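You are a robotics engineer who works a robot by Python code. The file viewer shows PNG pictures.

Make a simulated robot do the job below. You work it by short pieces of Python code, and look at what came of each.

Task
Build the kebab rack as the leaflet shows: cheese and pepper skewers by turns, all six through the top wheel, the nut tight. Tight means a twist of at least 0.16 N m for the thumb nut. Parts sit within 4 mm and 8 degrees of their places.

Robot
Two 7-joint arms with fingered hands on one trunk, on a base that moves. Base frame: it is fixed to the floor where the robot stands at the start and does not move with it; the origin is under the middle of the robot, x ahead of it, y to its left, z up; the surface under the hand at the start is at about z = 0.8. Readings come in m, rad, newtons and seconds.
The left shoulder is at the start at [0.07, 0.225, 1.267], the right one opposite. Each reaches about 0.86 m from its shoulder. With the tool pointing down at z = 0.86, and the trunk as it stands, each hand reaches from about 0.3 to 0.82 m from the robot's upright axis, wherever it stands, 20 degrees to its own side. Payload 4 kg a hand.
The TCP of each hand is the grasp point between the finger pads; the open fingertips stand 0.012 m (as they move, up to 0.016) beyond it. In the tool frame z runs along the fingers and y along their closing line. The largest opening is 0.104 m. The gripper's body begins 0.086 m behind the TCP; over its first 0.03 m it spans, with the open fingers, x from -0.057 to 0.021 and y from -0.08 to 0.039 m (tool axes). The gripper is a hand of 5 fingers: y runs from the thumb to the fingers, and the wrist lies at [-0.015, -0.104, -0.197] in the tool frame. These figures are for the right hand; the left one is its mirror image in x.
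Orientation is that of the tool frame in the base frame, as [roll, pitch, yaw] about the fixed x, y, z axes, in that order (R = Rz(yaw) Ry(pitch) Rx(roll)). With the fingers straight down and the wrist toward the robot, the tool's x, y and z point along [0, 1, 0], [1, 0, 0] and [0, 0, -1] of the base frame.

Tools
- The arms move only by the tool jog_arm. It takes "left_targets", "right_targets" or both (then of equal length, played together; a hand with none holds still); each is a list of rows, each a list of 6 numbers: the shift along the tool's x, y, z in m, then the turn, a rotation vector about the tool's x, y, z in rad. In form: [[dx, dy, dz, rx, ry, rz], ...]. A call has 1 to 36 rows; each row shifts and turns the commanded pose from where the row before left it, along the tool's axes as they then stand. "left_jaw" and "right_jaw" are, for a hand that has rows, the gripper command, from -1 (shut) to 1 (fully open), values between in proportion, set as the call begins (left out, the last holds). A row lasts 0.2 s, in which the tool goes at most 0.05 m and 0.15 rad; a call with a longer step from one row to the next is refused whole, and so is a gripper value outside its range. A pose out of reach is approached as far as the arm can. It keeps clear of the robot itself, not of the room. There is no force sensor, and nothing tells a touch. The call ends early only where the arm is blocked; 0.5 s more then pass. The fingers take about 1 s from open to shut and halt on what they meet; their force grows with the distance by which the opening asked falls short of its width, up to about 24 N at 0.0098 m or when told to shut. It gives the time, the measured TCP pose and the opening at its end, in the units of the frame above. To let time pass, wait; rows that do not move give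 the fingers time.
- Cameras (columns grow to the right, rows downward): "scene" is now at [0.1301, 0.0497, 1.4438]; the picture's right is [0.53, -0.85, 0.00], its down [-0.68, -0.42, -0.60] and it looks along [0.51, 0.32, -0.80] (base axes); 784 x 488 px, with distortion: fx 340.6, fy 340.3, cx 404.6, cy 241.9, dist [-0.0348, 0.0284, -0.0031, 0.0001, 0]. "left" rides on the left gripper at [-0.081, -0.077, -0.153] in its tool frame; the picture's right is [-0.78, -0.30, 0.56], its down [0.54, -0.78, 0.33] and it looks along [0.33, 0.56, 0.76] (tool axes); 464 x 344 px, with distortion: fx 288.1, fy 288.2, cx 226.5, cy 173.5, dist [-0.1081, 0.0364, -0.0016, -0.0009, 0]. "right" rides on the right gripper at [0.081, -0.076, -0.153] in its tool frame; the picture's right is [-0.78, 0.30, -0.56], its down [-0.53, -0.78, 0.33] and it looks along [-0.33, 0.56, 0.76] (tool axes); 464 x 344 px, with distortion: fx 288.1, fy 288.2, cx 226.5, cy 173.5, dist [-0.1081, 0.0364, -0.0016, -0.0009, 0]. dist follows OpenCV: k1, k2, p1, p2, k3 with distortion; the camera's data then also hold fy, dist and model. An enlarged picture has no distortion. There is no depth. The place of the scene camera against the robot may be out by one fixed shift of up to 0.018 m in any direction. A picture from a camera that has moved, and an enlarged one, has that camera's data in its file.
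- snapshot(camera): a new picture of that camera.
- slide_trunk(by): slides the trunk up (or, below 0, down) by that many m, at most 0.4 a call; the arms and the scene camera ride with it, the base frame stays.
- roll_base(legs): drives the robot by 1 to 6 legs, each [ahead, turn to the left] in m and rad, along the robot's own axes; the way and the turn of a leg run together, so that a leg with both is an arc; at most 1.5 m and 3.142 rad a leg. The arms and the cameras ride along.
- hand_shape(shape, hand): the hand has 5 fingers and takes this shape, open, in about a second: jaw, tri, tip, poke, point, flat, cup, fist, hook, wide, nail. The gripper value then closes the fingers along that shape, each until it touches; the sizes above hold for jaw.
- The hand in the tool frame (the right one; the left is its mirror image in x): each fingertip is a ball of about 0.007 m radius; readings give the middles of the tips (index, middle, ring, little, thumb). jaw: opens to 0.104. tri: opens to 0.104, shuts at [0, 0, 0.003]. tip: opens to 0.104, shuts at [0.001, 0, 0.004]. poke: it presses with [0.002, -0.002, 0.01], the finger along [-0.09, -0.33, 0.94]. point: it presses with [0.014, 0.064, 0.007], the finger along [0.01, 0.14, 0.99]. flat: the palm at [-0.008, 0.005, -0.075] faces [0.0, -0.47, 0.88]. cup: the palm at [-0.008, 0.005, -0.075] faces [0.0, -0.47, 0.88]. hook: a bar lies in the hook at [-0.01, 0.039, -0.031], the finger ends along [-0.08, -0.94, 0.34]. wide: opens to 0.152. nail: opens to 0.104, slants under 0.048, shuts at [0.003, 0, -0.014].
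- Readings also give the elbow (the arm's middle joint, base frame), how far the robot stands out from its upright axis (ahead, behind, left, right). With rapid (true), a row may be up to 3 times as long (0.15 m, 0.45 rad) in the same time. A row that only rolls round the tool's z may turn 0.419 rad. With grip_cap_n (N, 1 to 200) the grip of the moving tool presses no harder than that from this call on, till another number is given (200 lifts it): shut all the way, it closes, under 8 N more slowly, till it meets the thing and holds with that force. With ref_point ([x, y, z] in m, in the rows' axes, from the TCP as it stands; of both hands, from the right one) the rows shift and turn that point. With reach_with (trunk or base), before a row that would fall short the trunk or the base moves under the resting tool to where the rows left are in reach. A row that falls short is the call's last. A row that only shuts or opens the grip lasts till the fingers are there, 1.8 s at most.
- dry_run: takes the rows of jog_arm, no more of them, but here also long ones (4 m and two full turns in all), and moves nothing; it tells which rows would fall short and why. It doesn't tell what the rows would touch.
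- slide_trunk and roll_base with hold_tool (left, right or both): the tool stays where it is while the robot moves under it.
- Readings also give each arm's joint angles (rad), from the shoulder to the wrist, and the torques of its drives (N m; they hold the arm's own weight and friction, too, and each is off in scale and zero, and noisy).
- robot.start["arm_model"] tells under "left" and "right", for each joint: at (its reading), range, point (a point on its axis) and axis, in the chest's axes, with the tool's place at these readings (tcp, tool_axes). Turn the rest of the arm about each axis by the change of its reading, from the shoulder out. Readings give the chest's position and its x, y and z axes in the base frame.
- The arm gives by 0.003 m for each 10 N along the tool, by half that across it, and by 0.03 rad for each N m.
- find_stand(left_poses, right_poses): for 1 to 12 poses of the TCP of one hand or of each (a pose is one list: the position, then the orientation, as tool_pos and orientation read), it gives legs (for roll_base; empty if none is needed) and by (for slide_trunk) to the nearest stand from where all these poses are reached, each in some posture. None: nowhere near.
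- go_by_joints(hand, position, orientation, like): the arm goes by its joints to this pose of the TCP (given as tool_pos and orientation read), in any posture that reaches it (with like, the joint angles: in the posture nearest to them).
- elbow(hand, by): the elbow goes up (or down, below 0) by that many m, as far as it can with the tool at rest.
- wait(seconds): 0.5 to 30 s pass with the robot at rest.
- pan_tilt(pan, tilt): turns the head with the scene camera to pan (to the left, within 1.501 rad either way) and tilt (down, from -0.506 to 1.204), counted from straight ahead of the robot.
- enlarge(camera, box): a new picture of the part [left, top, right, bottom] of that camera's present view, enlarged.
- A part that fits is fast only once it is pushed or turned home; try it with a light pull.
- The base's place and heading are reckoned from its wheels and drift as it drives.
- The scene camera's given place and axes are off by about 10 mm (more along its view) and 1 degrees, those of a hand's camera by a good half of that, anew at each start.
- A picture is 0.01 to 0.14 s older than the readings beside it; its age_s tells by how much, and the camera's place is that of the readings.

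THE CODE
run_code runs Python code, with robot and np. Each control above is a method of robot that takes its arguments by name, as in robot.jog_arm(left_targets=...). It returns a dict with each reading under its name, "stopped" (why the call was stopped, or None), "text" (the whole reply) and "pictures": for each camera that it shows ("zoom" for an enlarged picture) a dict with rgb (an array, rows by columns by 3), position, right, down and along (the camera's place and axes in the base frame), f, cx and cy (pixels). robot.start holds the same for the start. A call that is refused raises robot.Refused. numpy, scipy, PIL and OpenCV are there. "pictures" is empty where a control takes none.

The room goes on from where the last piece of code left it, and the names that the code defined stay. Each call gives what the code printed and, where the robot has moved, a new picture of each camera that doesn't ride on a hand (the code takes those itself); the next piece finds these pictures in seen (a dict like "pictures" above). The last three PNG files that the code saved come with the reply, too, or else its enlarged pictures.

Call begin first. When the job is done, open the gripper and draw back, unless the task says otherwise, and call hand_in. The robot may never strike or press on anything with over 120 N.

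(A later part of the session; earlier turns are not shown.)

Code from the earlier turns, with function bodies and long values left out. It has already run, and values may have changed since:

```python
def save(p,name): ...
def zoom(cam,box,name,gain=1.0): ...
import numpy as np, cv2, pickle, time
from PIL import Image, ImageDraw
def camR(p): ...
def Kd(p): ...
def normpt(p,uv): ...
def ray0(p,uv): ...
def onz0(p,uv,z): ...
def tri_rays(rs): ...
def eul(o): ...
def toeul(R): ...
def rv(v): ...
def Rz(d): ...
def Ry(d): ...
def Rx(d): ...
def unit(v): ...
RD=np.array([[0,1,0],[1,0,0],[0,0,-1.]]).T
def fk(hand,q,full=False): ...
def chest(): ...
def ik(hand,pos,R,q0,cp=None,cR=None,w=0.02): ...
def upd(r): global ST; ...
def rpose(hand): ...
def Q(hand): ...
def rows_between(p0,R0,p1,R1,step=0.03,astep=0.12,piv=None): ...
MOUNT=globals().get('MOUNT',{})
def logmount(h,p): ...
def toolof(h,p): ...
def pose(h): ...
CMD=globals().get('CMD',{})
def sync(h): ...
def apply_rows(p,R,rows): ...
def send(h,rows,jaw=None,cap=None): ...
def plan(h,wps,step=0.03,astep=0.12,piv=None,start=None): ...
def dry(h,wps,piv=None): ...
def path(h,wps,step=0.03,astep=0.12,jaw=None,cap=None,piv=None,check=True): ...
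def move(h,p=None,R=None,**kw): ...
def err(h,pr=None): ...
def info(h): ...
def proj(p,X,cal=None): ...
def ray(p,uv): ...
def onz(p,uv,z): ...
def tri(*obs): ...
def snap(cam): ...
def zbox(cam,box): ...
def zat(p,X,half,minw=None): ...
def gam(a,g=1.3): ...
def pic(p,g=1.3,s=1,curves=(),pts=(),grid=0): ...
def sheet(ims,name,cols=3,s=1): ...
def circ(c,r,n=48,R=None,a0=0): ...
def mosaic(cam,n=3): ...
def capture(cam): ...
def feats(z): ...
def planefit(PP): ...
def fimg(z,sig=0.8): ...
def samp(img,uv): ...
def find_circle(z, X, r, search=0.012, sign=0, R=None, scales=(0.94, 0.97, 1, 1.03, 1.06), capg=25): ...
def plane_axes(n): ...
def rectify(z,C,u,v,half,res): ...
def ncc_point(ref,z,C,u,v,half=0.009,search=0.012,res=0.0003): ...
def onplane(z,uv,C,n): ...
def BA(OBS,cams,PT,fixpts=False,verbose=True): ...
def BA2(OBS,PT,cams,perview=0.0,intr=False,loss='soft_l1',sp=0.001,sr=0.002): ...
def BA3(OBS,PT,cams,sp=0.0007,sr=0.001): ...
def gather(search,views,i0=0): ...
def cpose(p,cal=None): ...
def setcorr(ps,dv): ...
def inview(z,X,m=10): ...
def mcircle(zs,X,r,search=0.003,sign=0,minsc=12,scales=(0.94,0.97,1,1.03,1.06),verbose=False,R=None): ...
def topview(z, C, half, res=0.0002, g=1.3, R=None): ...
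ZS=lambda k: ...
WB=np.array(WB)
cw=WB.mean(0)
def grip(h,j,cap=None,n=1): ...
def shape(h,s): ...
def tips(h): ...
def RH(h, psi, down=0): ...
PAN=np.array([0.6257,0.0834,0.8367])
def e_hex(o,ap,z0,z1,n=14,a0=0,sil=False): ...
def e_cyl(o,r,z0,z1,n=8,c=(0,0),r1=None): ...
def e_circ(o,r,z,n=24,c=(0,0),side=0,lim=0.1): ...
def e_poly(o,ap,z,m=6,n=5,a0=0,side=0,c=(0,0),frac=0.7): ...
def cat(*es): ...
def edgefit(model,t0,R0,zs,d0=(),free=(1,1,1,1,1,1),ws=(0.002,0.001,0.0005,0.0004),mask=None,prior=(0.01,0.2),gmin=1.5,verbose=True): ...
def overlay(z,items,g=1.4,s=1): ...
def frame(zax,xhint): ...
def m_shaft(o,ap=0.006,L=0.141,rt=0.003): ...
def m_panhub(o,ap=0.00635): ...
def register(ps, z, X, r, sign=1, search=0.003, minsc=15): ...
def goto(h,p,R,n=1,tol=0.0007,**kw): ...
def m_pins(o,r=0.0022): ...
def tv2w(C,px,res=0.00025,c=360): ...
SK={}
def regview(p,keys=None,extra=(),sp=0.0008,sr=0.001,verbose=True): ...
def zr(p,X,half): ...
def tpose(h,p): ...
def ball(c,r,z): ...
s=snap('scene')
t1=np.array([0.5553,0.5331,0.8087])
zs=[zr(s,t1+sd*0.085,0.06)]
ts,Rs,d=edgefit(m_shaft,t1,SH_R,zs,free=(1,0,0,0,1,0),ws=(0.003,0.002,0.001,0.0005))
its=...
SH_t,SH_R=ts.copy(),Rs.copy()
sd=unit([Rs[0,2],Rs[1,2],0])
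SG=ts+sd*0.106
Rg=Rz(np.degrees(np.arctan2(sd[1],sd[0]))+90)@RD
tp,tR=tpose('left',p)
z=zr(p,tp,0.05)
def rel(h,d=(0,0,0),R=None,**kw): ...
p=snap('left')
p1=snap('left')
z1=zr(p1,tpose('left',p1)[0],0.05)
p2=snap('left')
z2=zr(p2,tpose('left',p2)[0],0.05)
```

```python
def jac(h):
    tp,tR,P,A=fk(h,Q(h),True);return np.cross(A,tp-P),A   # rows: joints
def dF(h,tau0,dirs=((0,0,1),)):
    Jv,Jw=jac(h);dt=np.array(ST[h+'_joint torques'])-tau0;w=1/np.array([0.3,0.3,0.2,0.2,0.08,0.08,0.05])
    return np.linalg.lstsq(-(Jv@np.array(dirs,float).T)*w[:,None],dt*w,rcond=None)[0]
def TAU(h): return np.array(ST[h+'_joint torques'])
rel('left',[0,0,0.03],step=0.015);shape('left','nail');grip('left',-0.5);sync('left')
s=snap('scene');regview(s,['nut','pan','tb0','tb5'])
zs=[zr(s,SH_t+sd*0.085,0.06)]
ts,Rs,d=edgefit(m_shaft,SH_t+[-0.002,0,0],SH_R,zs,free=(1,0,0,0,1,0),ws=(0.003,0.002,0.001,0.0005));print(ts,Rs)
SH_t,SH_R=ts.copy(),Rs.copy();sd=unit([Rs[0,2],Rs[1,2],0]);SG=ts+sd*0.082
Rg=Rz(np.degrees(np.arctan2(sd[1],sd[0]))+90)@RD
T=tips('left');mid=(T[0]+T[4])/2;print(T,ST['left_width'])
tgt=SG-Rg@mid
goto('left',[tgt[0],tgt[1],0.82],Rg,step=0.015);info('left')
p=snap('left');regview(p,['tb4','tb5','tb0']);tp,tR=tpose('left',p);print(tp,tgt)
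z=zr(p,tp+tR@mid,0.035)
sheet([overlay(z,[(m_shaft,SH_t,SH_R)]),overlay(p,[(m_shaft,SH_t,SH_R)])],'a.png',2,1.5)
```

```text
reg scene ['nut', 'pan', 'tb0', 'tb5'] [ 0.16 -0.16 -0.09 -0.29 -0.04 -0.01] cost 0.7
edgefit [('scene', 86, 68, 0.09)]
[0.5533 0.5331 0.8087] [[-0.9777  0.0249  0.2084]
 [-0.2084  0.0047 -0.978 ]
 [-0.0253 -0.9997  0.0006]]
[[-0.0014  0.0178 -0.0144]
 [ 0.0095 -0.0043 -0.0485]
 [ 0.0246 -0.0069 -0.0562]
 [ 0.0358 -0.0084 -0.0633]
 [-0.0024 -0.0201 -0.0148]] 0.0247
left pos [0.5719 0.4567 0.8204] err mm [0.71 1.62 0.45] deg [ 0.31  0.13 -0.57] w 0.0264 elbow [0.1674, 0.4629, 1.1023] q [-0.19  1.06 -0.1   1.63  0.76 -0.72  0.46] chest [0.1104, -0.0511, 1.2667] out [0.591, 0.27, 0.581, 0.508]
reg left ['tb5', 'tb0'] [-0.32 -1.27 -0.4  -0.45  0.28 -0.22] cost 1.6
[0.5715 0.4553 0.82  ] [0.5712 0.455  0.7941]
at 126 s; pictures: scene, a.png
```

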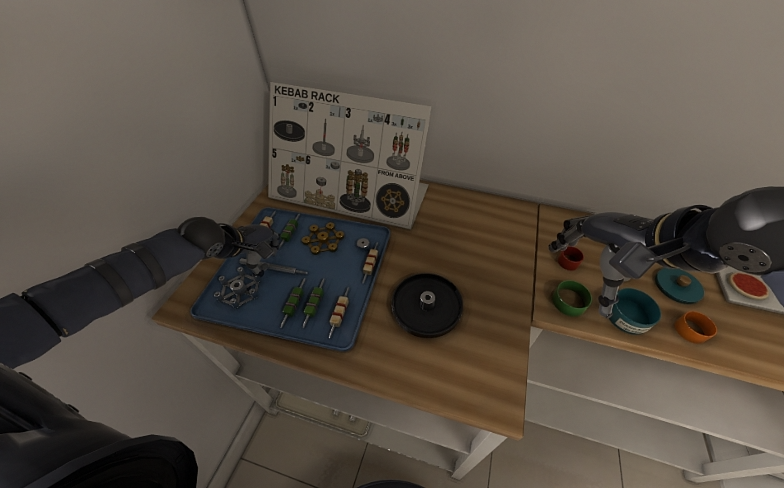

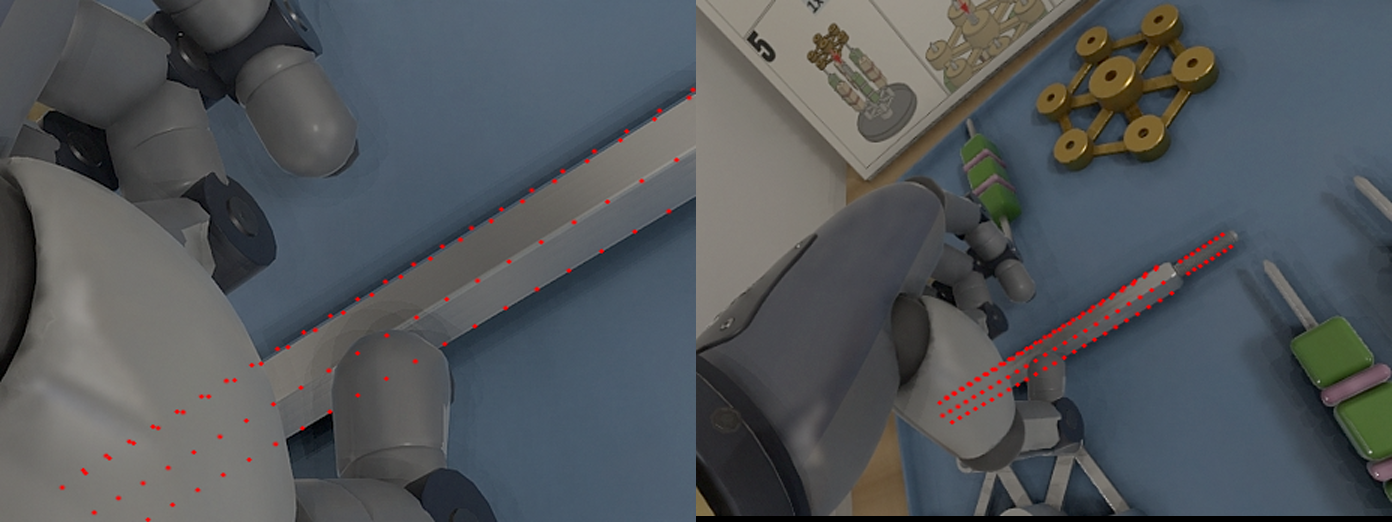

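```python
sync('left');rel('left',sd*0.006+[tgt[0]-tp[0],tgt[1]-tp[1],0.806-tp[2]],step=0.005);tau0=TAU('left');e0=err('left')[0]
for i in range(8):
    rel('left',[0,0,-0.002]);f=dF('left',tau0)[0];e=err('left')[0];print(i,CMD['left'][0][2].round(4),e.round(1),round(f,1),tips('left')[[0,4]].ravel())
    if f>2.5: break
p=snap('left');regview(p,['tb4','tb5','tb0']);tp,tR=tpose('left',p);print(tp)
z=zr(p,tp+tR@mid,0.035)
sheet([overlay(z,[(m_shaft,SH_t,SH_R)]),overlay(p,[(m_shaft,SH_t,SH_R)])],'a.png',2,1.5)
```

```text
0 0.8045 [-0.3 -2.8  0.5] 0.8 [-0.0018  0.0194 -0.0142 -0.0024 -0.0201 -0.0148]
1 0.8025 [ 0.2 -2.1  0.1] 0.7 [-0.0018  0.0194 -0.0142 -0.0024 -0.0201 -0.0148]
2 0.8005 [-0.7 -2.1  0.5] 0.6 [-0.0018  0.0194 -0.0142 -0.0024 -0.0201 -0.0148]
3 0.7985 [ 0.4 -2.8  0.3] 0.2 [-0.0018  0.0194 -0.0142 -0.0024 -0.0201 -0.0148]
4 0.7965 [-1.  -0.7  1.9] 1.3 [-0.0018  0.0194 -0.0142 -0.0024 -0.0201 -0.0148]
5 0.7945 [-0.7 -0.5  3.5] 3.6 [-0.0018  0.0194 -0.0142 -0.0024 -0.0201 -0.0148]
reg left ['tb4', 'tb0'] [ 0.22 -0.8  -1.84 -0.47  0.78 -0.26] cost 3.4
[0.5722 0.4492 0.7961]
at 131 s; pictures: scene, a.png
```

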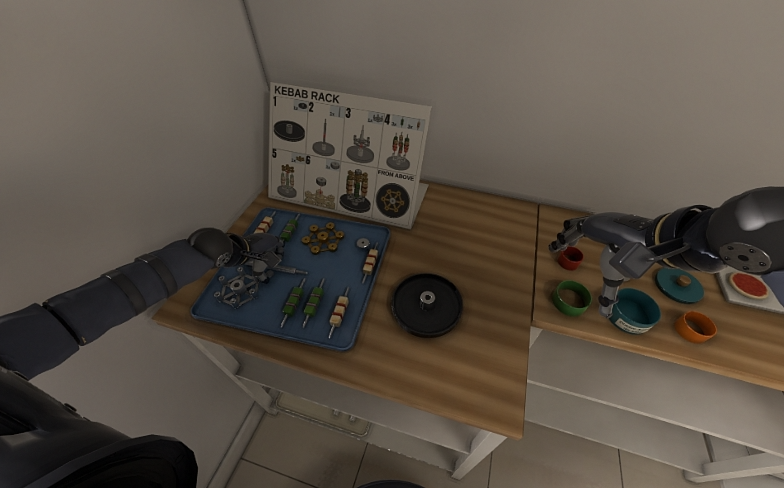

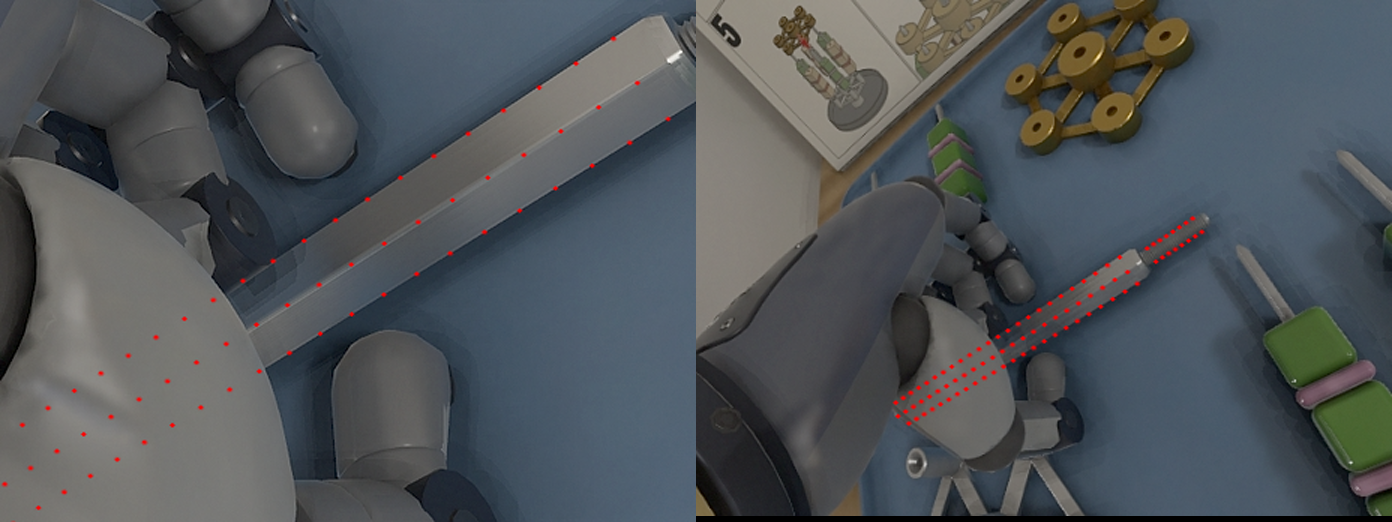

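```python
grip('left',-1,cap=5);print(ST['left_width'],tips('left')[[0,4]])
p1=snap('left');z1=zr(p1,tpose('left',p1)[0]+tR@mid,0.035)
rel('left',[0,0,0.024],step=0.008);info('left');print(tips('left')[[0,4]])
p2=snap('left');z2=zr(p2,tpose('left',p2)[0]+tR@mid,0.035)
s=snap('scene');z3=zat(s,SG,0.08)
sheet([z1,z2],'a.png',2,1.5);Image.fromarray(pic(z3)).save('b.png')
```

```text
0.0167 [[-0.0033  0.0134 -0.0145]
 [-0.0022 -0.0164 -0.0146]]
left pos [0.5726 0.4488 0.8183] err mm [-0.11 -1.71 -0.19] deg [ 0.05 -0.04  0.03] w 0.0078 elbow [0.1684, 0.4608, 1.0982] q [-0.19  1.05 -0.1   1.64  0.73 -0.74  0.47] chest [0.1104, -0.051, 1.2667] out [0.591, 0.27, 0.579, 0.508]
[[-0.0041  0.0104 -0.0132]
 [-0.0028 -0.0142 -0.0162]]
at 133 s; pictures: scene, a.png, b.png
```

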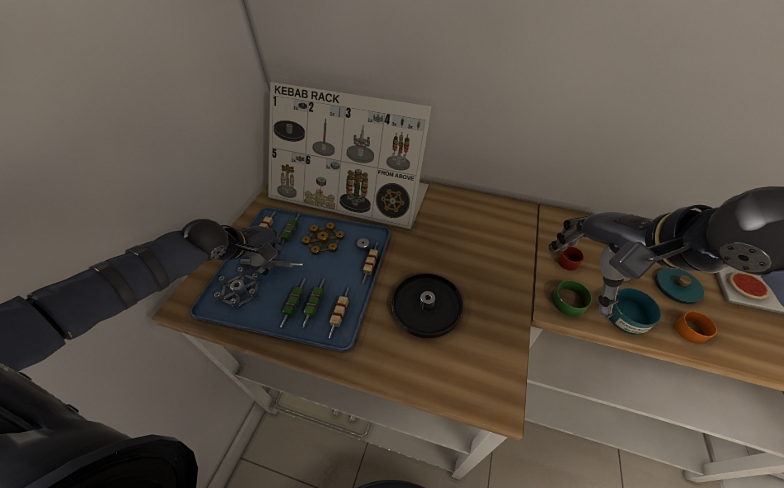

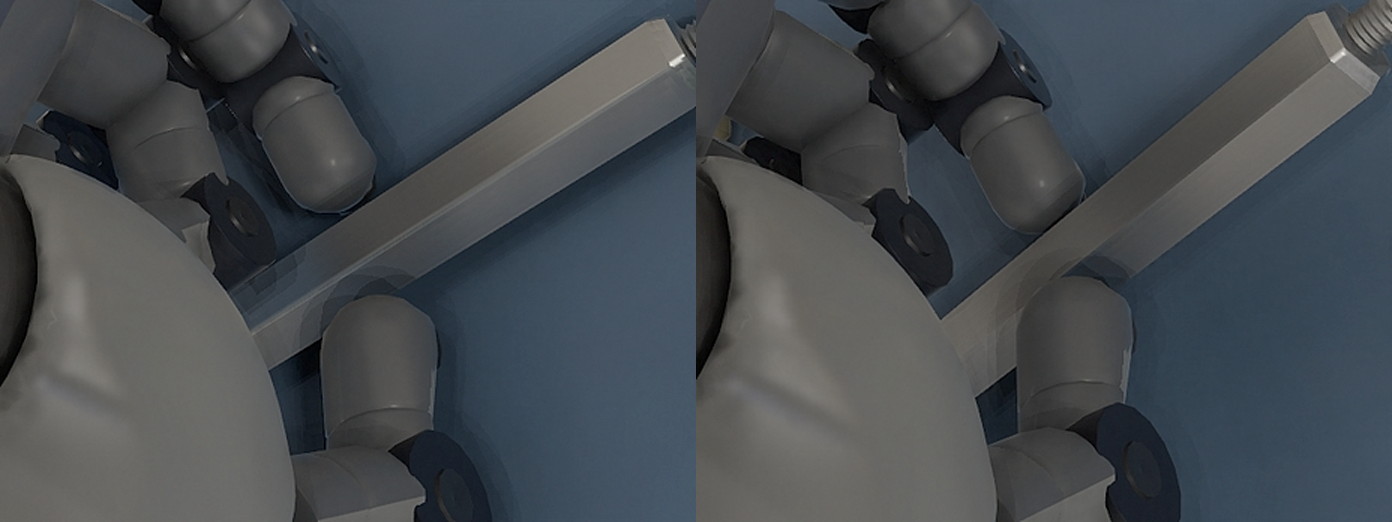

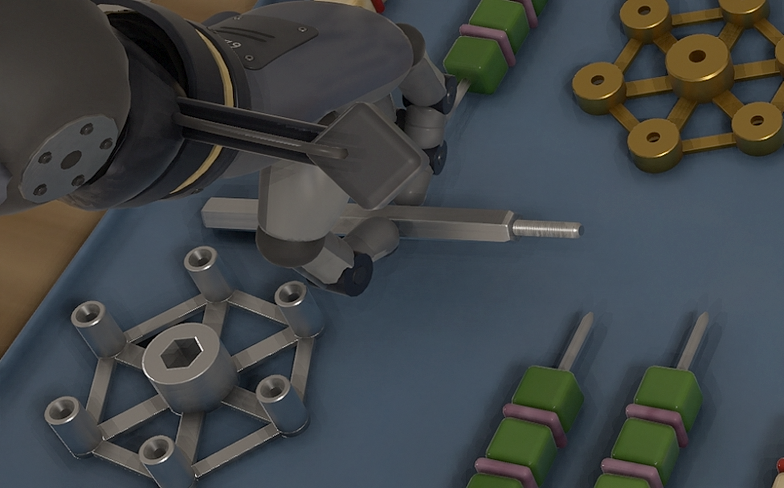

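```python
regview(s,['nut','pan','tb0','tb5']);regview(p2,['tb4','tb5','tb0']);tp,tR=tpose('left',p2)
z3=zr(s,SG+[0,0,0.02],0.06);z2=zr(p2,tp+tR@mid+sd*0.04+[0,0,0.01],0.045)
tip,e=tri((z3,proj(z3,onz(zat(s,SG,0.08),(581,230),0.85))),(z2,(400,55))) if False else (None,None)
Image.fromarray(pic(z3,grid=50)).save('a.png');Image.fromarray(pic(z2,s=2,grid=25)).save('b.png')
```

```text
reg scene ['nut', 'pan', 'tb0', 'tb5'] [ 0.17 -0.11 -0.07 -0.21 -0.07 -0.03] cost 0.6
reg left ['tb5', 'tb0'] [-0.9   0.02 -0.43 -0.59  0.61  0.68] cost 1.8
at 133 s; pictures: a.png, b.png
```

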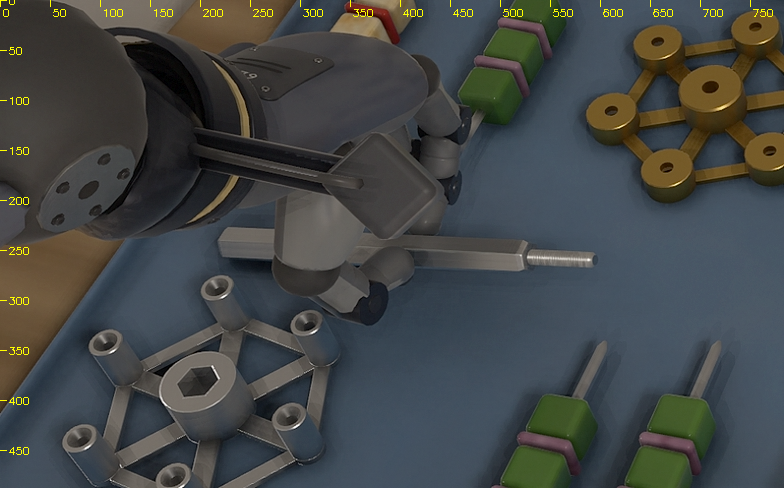

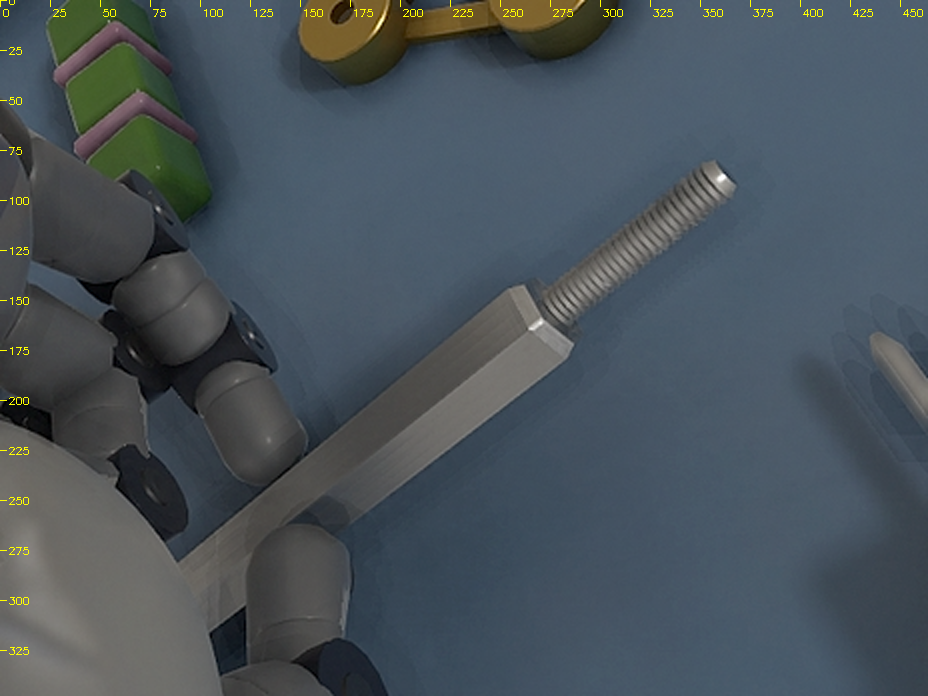

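```python
tip,e=tri((z3,(595,260)),(z2,(361,88)));print(tip,e)
o,v=ray(z3,(223,242));ss=np.linspace(0.5,1,2000);Pp=o+ss[:,None]*v;dd=np.abs(np.linalg.norm(Pp-tip,axis=1)-0.1695)+(np.abs(Pp[:,2]-0.81)>0.02);b=Pp[dd.argmin()];print(b)
R0=frame(tip-b,[0,0,1])
def fingmask(h,p,tp_,rad=0.02):
    return lambda z,P,Pl: np.linalg.norm(P-tp_,axis=1)>rad
ts,Rs,d=edgefit(m_shaft,tip-R0[:,2]*0.1695,R0,[z3,z2],free=(1,1,0,1,1,1),ws=(0.002,0.001,0.0005,0.0004),mask=fingmask('left',p2,tp+tR@mid,0.012));print(ts,Rs)
T=tips('left')[[0,4]];print('tips in shaft frame',(Rs.T@((tp+T@tR.T)-ts).T).T)
sheet([overlay(z3,[(m_shaft,ts,Rs)]),overlay(z2,[(m_shaft,ts,Rs)],s=1.4)],'a.png',2)
```

```text
[0.5876 0.368  0.8418] [0.0002 0.0002]
[0.553  0.5304 0.8082]
edgefit [('scene', 73, 50, 0.1), ('left', 42, 30, 0.07)]
[0.5513 0.5305 0.8101] [[ 0.4341 -0.8764  0.2085]
 [ 0.2723 -0.0929 -0.9577]
 [ 0.8587  0.4725  0.1983]]
tips in shaft frame [[ 0.0087 -0.0098  0.0909]
 [-0.0003  0.0133  0.0899]]
at 133 s; pictures: a.png
```

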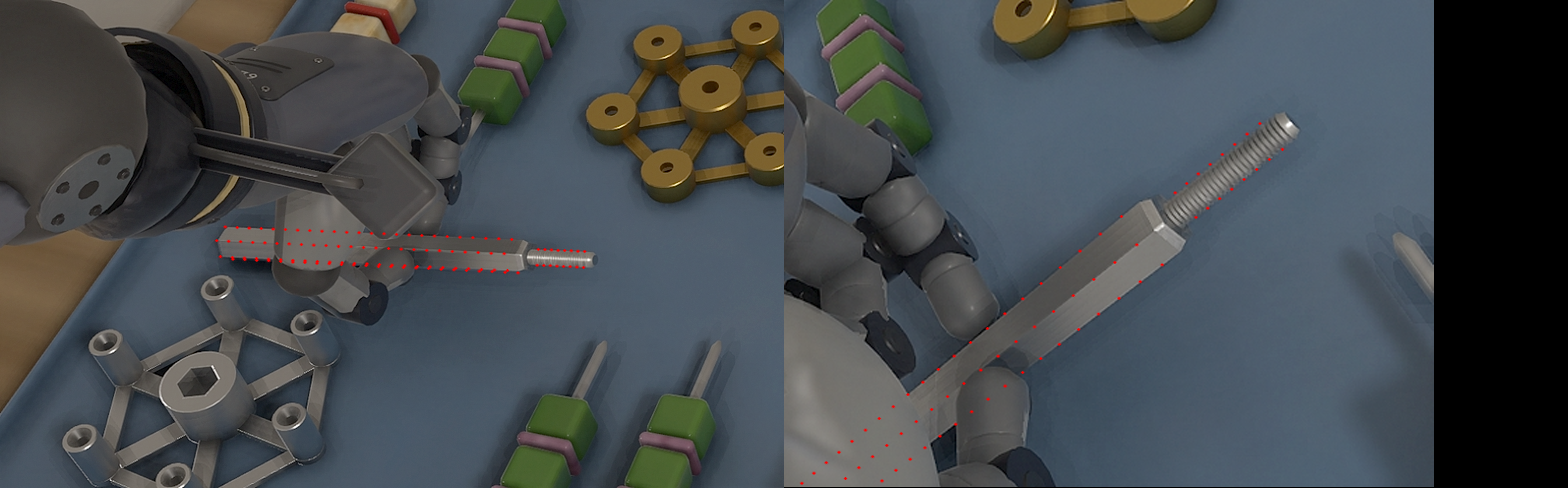

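```python
grip('left',-1,cap=12,n=2);print(ST['left_width'],tips('left')[[0,4]])
p1=snap('left');z1=zr(p1,tpose('left',p1)[0]+tR@mid+sd*0.02,0.045)
rel('left',[0,0,0.015],step=0.005);info('left');print(tips('left')[[0,4]])
p2=snap('left');z2=zr(p2,tpose('left',p2)[0]+tR@mid+sd*0.02,0.045)
s=snap('scene');z3=zat(s,SG+[0,0,0.02],0.06)
sheet([z1,z2],'a.png',2,1.5);Image.fromarray(pic(z3,grid=50)).save('b.png')
```

```text
0.0065 [[-0.0029  0.0091 -0.0134]
 [-0.0022 -0.013  -0.0157]]
left pos [0.5721 0.449  0.8339] err mm [-0.62 -1.55  0.45] deg [ 0.01  0.07 -0.02] w 0.0062 elbow [0.1685, 0.466, 1.109] q [-0.2   1.08 -0.08  1.68  0.75 -0.76  0.49] chest [0.1104, -0.051, 1.2667] out [0.591, 0.27, 0.585, 0.508]
[[-0.0029  0.0091 -0.0134]
 [-0.0022 -0.013  -0.0157]]
at 135 s; pictures: scene, a.png, b.png
```

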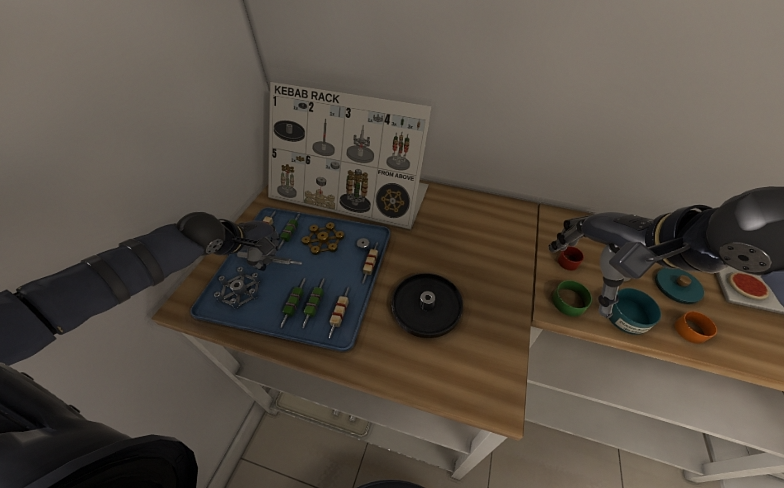

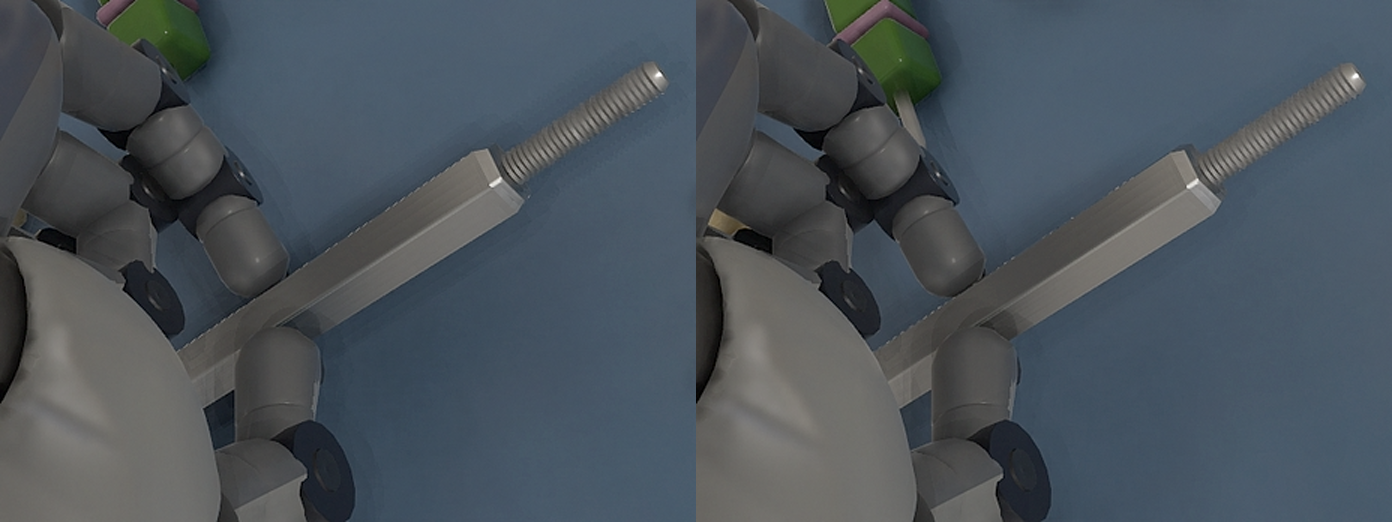

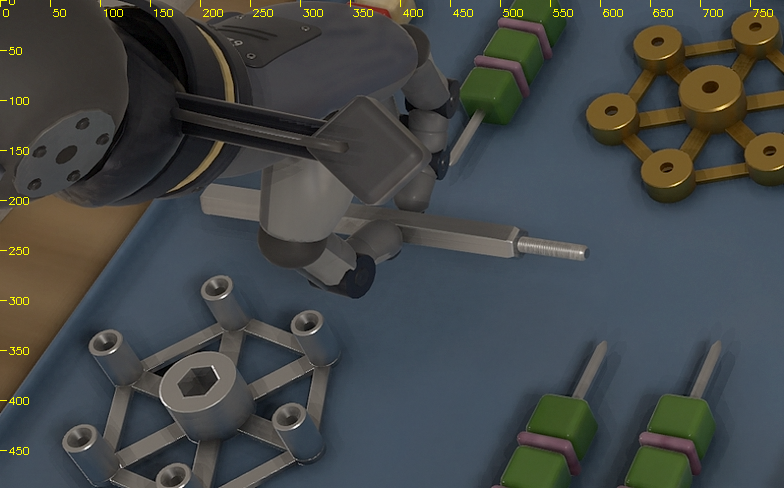

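```python
sync('left');psi0=np.degrees(np.arctan2(sd[1],sd[0]))
path('left',[([0.575,0.44,0.88],None),([0.59,0.36,0.93],RH('left',psi0,50)),([0.60,0.28,0.975],RH('left',psi0,0))],step=0.015,astep=0.08);info('left')
def viewpose(h,X,az,el,dist,uv,roll=0):
    # tool pose from which the hand camera sees X at pixel uv, looking along (az, el down)
    Rm,tm=MOUNT[h];n=np.array([(uv[0]-226.5)/288.1,(uv[1]-173.5)/288.2,1]);dt=Rm@unit(n)
    a,e=np.radians([az,el]);dw=np.array([np.cos(a)*np.cos(e),np.sin(a)*np.cos(e),-np.sin(e)])
    Ft=frame(dt,[0,0,1.]);Fw=frame(dw,[0,0,-1.]);R=Fw@Rz(roll)@Ft.T
    o=np.array(X)-dw*dist;return o-R@tm,R
vp=viewpose('right',PAN+[0,0,0.03],80,30,0.28,(110,120));print(vp,ik('right',*vp,Q('right'))[1:])
print(dry('right',[vp]))
p2=snap('left');z2=zr(p2,tpose('left',p2)[0]+pose('left')[1]@(mid+[-0.02,0,0]),0.045)
sheet([z2],'a.png',2,1.5)
```

```text
left pos [0.6004 0.2775 0.9752] err mm [ 0.37 -2.47  0.23] deg [-0.2  -0.2   0.37] w 0.0059 elbow [0.1597, 0.3545, 0.9884] q [-0.13  0.56  0.28  1.5   2.19 -0.98 -0.06] chest [0.1105, -0.0509, 1.2654] out [0.591, 0.27, 0.553, 0.508]
(array([ 0.6954, -0.0447,  0.9018]), array([[-0.9555,  0.2837,  0.0806],
       [ 0.2884,  0.8414,  0.457 ],
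       [ 0.0619,  0.4599, -0.8858]])) (np.float64(1.1835805361744618e-09), np.float64(4.759321153279403e-08), array([[ 0.1805, -0.206 ,  1.2655],
       [ 0.1805, -0.276 ,  1.2654],
       [ 0.2385, -0.308 ,  1.1918],
       [ 0.3884, -0.3701,  1.0262],
       [ 0.4812, -0.3311,  1.0158],
       [ 0.6642, -0.2271,  1.0276],
       [ 0.6771, -0.1792,  1.0039]]))
every row is in reach
right fingertips at the last pose, as now bent (base frame): [[0.707, 0.007, 0.926], [0.724, 0.003, 0.924], [0.74, -0.003, 0.926], [0.752, -0.019, 0.941], [0.679, -0.095, 0.872]]
at 140 s; pictures: scene, a.png
```

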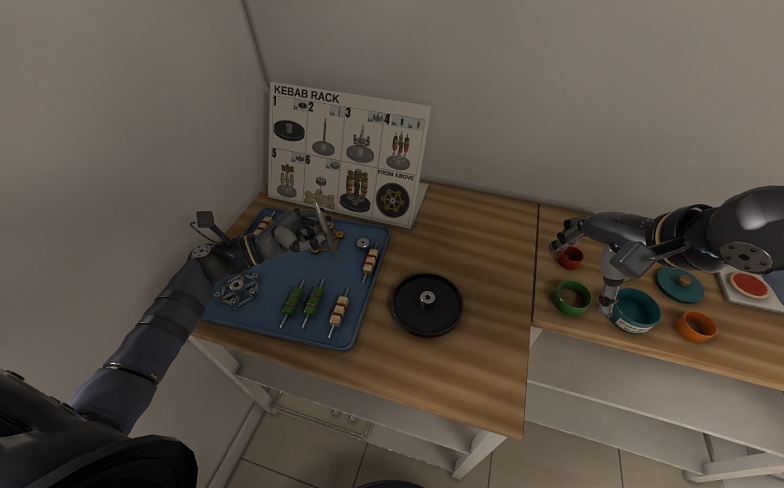

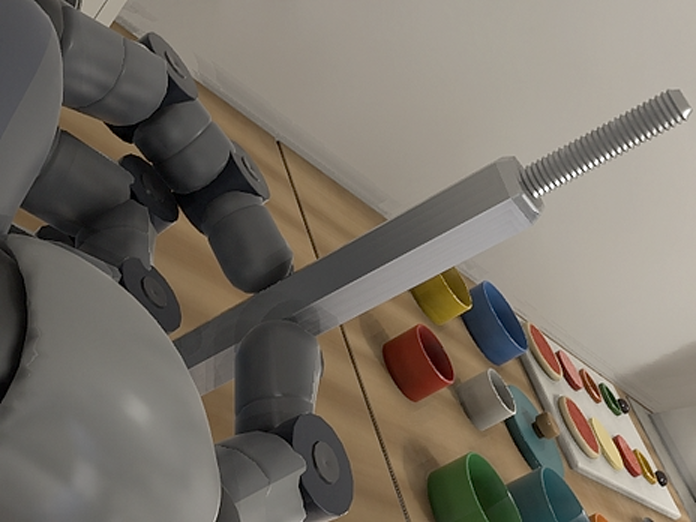

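```python
sync('right');grip('right',-0.6,cap=200)
vp=viewpose('right',PAN+[0,0,0.04],78,30,0.30,(110,130))
path('right',[(vp[0]+[0,-0.02,0.08],vp[1]),vp]);info('right')
sync('left');RL=RH('left',-65)
path('left',[(np.r_[PAN[:2],0.98]-RL@[0,-0.002,-0.010],RL),(np.r_[PAN[:2],0.955]-RL@[0,-0.002,-0.010],RL)],step=0.015,astep=0.08,cap=12);info('left')
s=snap('scene');r_=snap('right');regview(s,['nut','pan','tb0','tb5']);regview(r_,['nut','pan','tb0','tb5'])
zs_=zr(s,PAN+[0,0,0.09],0.07);zr_=zr(r_,PAN+[0,0,0.07],0.09)
Image.fromarray(pic(zs_,grid=50)).save('a.png');sheet([pic(zr_,s=1.5,grid=50),pic(r_,s=1.5)],'b.png')
```

```text
right pos [ 0.6855 -0.0586  0.9266] err mm [-1.01  0.19 -0.02] deg [0.27 0.03 0.04] w 0.0209 elbow [0.3944, -0.4174, 1.0583] q [ 0.75  0.49 -0.92  1.38  1.79 -0.76 -1.01] chest [0.1109, -0.0501, 1.2646] out [0.637, 0.27, 0.554, 0.449]
left pos [0.6334 0.0769 0.9552] err mm [1.69 1.68 0.17] deg [-0.12  0.01 -0.05] w 0.0054 elbow [0.1502, 0.2676, 0.9475] q [-0.16  0.29 -0.14  1.8   1.75 -0.3   0.09] chest [0.1112, -0.0503, 1.2642] out [0.638, 0.27, 0.382, 0.449]
reg scene ['nut', 'pan', 'tb0', 'tb5'] [ 0.15 -0.14 -0.1  -0.24 -0.04 -0.1 ] cost 0.6
reg right ['nut', 'pan', 'tb0', 'tb5'] [-0.1  -1.59 -0.09  0.84 -0.58 -0.89] cost 3.3
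at 148 s; pictures: scene, a.png, b.png
```

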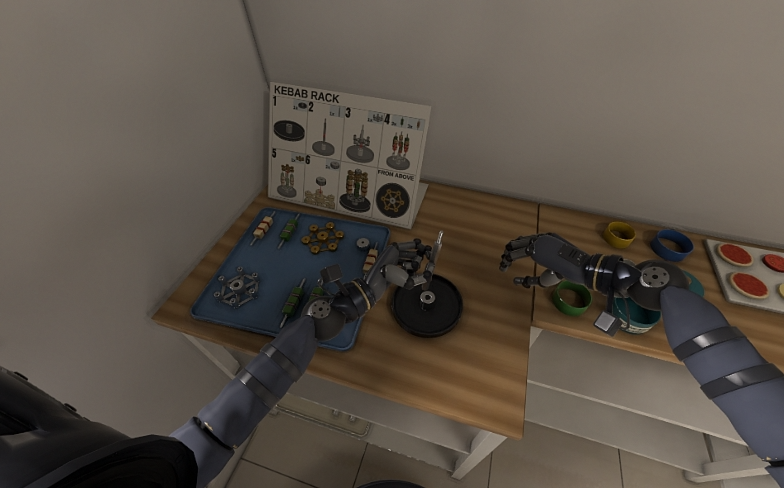

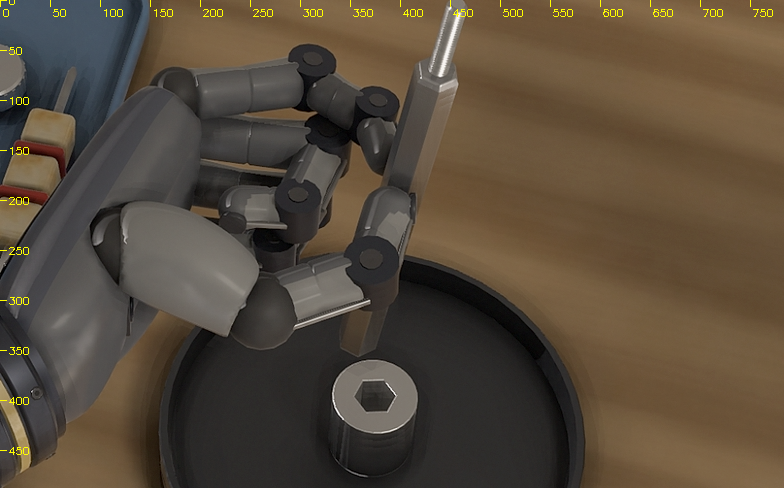

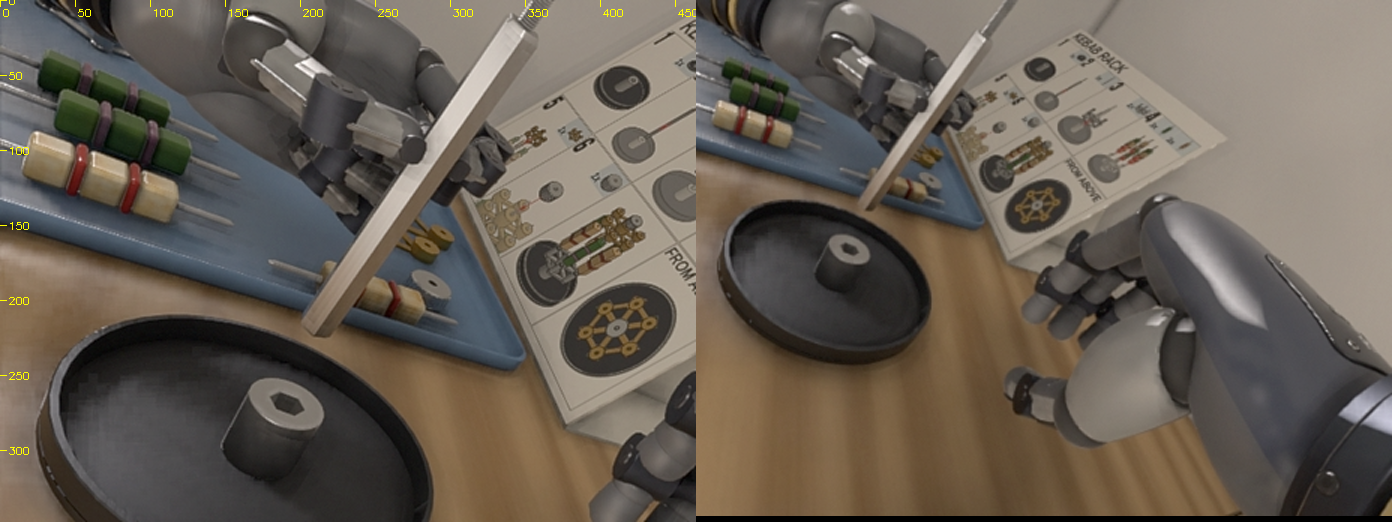

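```python
src=open('lib7.py').read().replace("    if verbose: print('edgefit'","    global FITN,FITR; FITN=sum(int((np.abs(r)<0.12).sum()) for r in rr);FITR=rr\n    if verbose: print('edgefit'");open('lib7.py','w').write(src);exec(src)
b,e=tri((zs_,(357,347)),(zr_,(211,219)));top,e2=tri((zs_,(438,72)),(zr_,(347,19)));print(b,e,top,e2,np.linalg.norm(top-b))
def m_shaft2(o,ap=0.006):
    return cat(m_shaft(o,ap,0.141,0.0027),e_poly(o,ap-0.0012,0,side=1,n=3,frac=0.5))
def fit_shaft(b,R0,rolls=(0,),keys=('nut','pan','tb0','tb5'),ws=(0.0015,0.0008,0.0005,0.0003)):
    s=snap('scene');r_=snap('right');regview(s,keys);regview(r_,keys);u=R0[:,2]
    zs=[zr(s,b+u*0.07,0.06)]+[zr(r_,b+u*k,0.03) for k in (0.015,0.06,0.12)];zs=[z for z in zs if z is not None]
    best=None
    for a in rolls:
        t,R,_=edgefit(m_shaft2,b,R0@Rz(a),zs,ws=ws,verbose=False);print(a,FITN,t,R[:,2],np.degrees(np.arctan2(R[1,0],R[0,0]))%60)
        if best is None or FITN>best[0]:best=(FITN,t,R)
    _,t,R=best
    sheet([overlay(z,[(m_shaft2,t,R)]) for z in zs[1:]],'a.png',3);Image.fromarray(overlay(zs[0],[(m_shaft2,t,R)])).save('b.png')
    return t,R
ts,Rs=fit_shaft(b,frame(top-b,[1,0,0]),rolls=(0,15,30,45))
```

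```text
[0.6222 0.0903 0.8704] [0.0011 0.0011] [0.6301 0.0769 1.009 ] [0.0002 0.0002] 0.1395280934857715
reg scene ['nut', 'pan', 'tb0', 'tb5'] [ 0.15 -0.14 -0.1  -0.24 -0.04 -0.1 ] cost 0.6
reg right ['nut', 'pan', 'tb0', 'tb5'] [-0.1  -1.59 -0.08  0.82 -0.59 -0.87] cost 3.4
0 107 [0.6222 0.09   0.871 ] [ 0.0605 -0.0931  0.9938] 3.7101437769720147
15 196 [0.6224 0.0912 0.8704] [ 0.0594 -0.0991  0.9933] 25.732209448499635
30 193 [0.6224 0.0912 0.8704] [ 0.0592 -0.0993  0.9933] 25.751339454337796
45 96 [0.6221 0.0911 0.8704] [ 0.0595 -0.1     0.9932] 49.067660955095434
at 148 s; pictures: a.png, b.png
```

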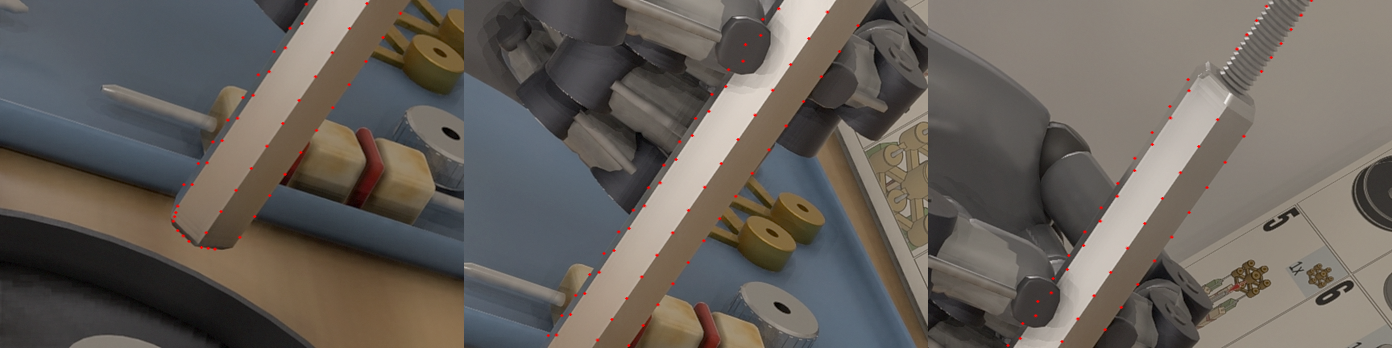

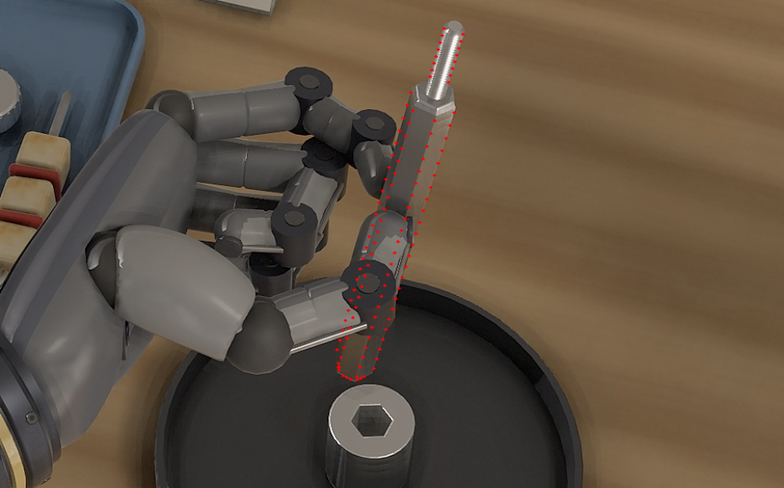

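```python
def carry(h,t,R,t1,R1,**kw):
    # move the hand so that the held part goes from (t,R) to (t1,R1); turns about the part's origin
    tp,tR=CMD[h];D=R1@R.T;kw.setdefault('step',0.01);kw.setdefault('astep',0.06)
    return move(h,np.array(t1)+D@(tp-t),D@tR,piv=tR.T@(t-tp),**kw)
tp,tR=sync('left');print('shaft in tool',tR.T@(ts+Rs[:,2]*0.087-tp),tR.T@Rs)
a=np.degrees(np.arctan2(Rs[1,0],Rs[0,0]));a1=a-((a+4.0)%60);print(a,a1)
R1=Rz(a1);carry('left',ts,Rs,PAN+[0,0,0.02],R1);info('left')
ts,Rs=fit_shaft(PAN+[0,0,0.02],R1,ws=(0.003,0.0015,0.0008,0.0005,0.0003))
```

```text
shaft in tool [-0.0017 -0.0029 -0.0076] [[ 0.0095 -0.1168 -0.9931]
 [ 0.9999 -0.0125  0.011 ]
 [-0.0137 -0.9931  0.1167]]
25.732209448499635 -4.0
left pos [0.627  0.0742 0.9441] err mm [-1.04 -1.26  1.13] deg [0.4 0.3 0.1] w 0.0057 elbow [0.23, 0.2804, 0.9545] q [ 0.1   0.33 -0.09  1.38  2.09 -1.   -0.12] chest [0.1109, -0.0501, 1.2642] out [0.637, 0.27, 0.392, 0.449]
reg scene ['nut', 'pan', 'tb0', 'tb5'] [ 0.29 -0.05 -0.18 -0.35 -0.06 -0.  ] cost 0.7
reg right ['nut', 'pan'] [ 0.04 -1.5  -0.12  0.57 -0.53 -1.06] cost 2.6
0 201 [0.6268 0.0851 0.8562] [-0.0076 -0.0119  0.9999] 54.70701889976716
at 150 s; pictures: scene, a.png, b.png
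```

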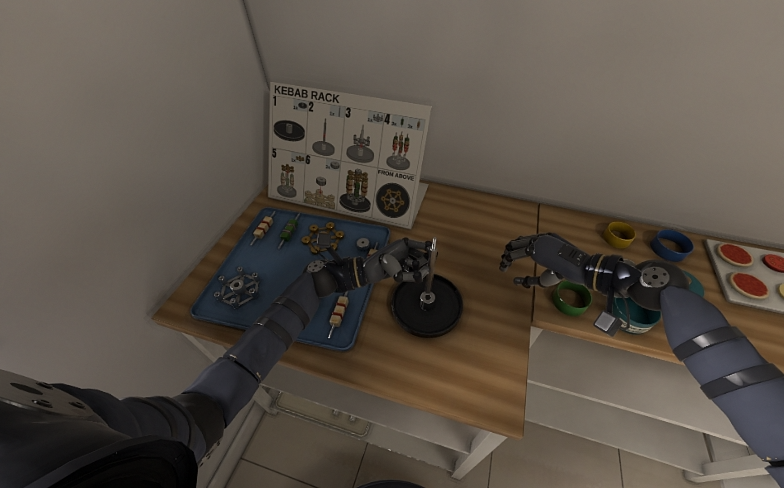

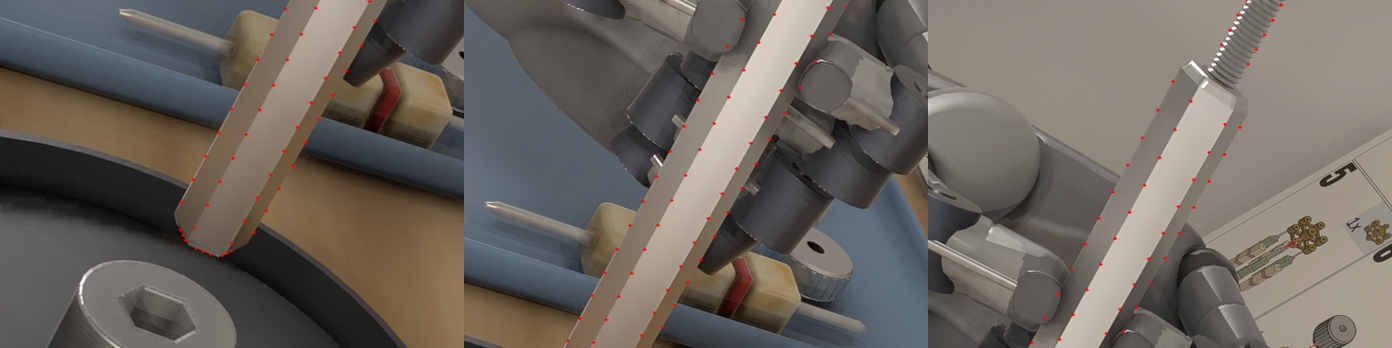

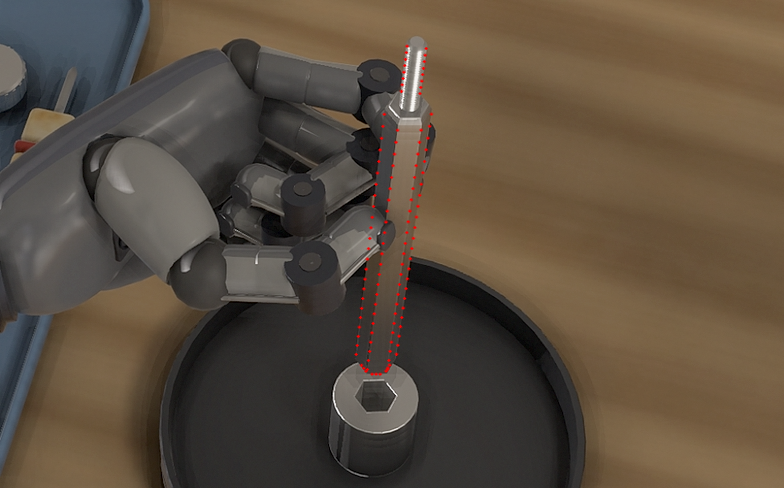

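```python
R1=Rz(-4.0)
for dz in (0.006,0.002):
    carry('left',ts,Rs,PAN+[0,0,dz],R1,step=0.005,check=False)
    ts,Rs=fit_shaft(PAN+[0,0,dz],R1,keys=('nut','pan'),ws=(0.002,0.0012,0.0006,0.0004,0.0003));print('off',(ts-PAN)*1000,err('left'))
```

```text
reg scene ['nut', 'pan'] [ 0.21 -0.01 -0.25 -0.22 -0.   -0.32] cost 0.2
reg right [] [0. 0. 0. 0. 0. 0.] cost 0.0
0 206 [0.6244 0.0832 0.8443] [-0.0006 -0.0007  1.    ] 55.945023319572584
off [-1.3434 -0.2428  7.5926] (array([-1.3615, -1.0752,  2.3316]), array([ 0.3124,  0.2299, -0.3232]))
reg scene ['nut', 'pan'] [ 0.26 -0.02 -0.28 -0.28 -0.01 -0.31] cost 0.3
reg right [] [0. 0. 0. 0. 0. 0.] cost 0.0
0 210 [0.6268 0.0836 0.8389] [-0.0003 -0.0004  1.    ] 56.02050949146779
off [1.0901 0.2159 2.1519] (array([-0.3238, -0.2113,  0.9192]), array([ 0.3893,  0.2759, -0.268 ]))
at 152 s; pictures: scene, a.png, b.png
```

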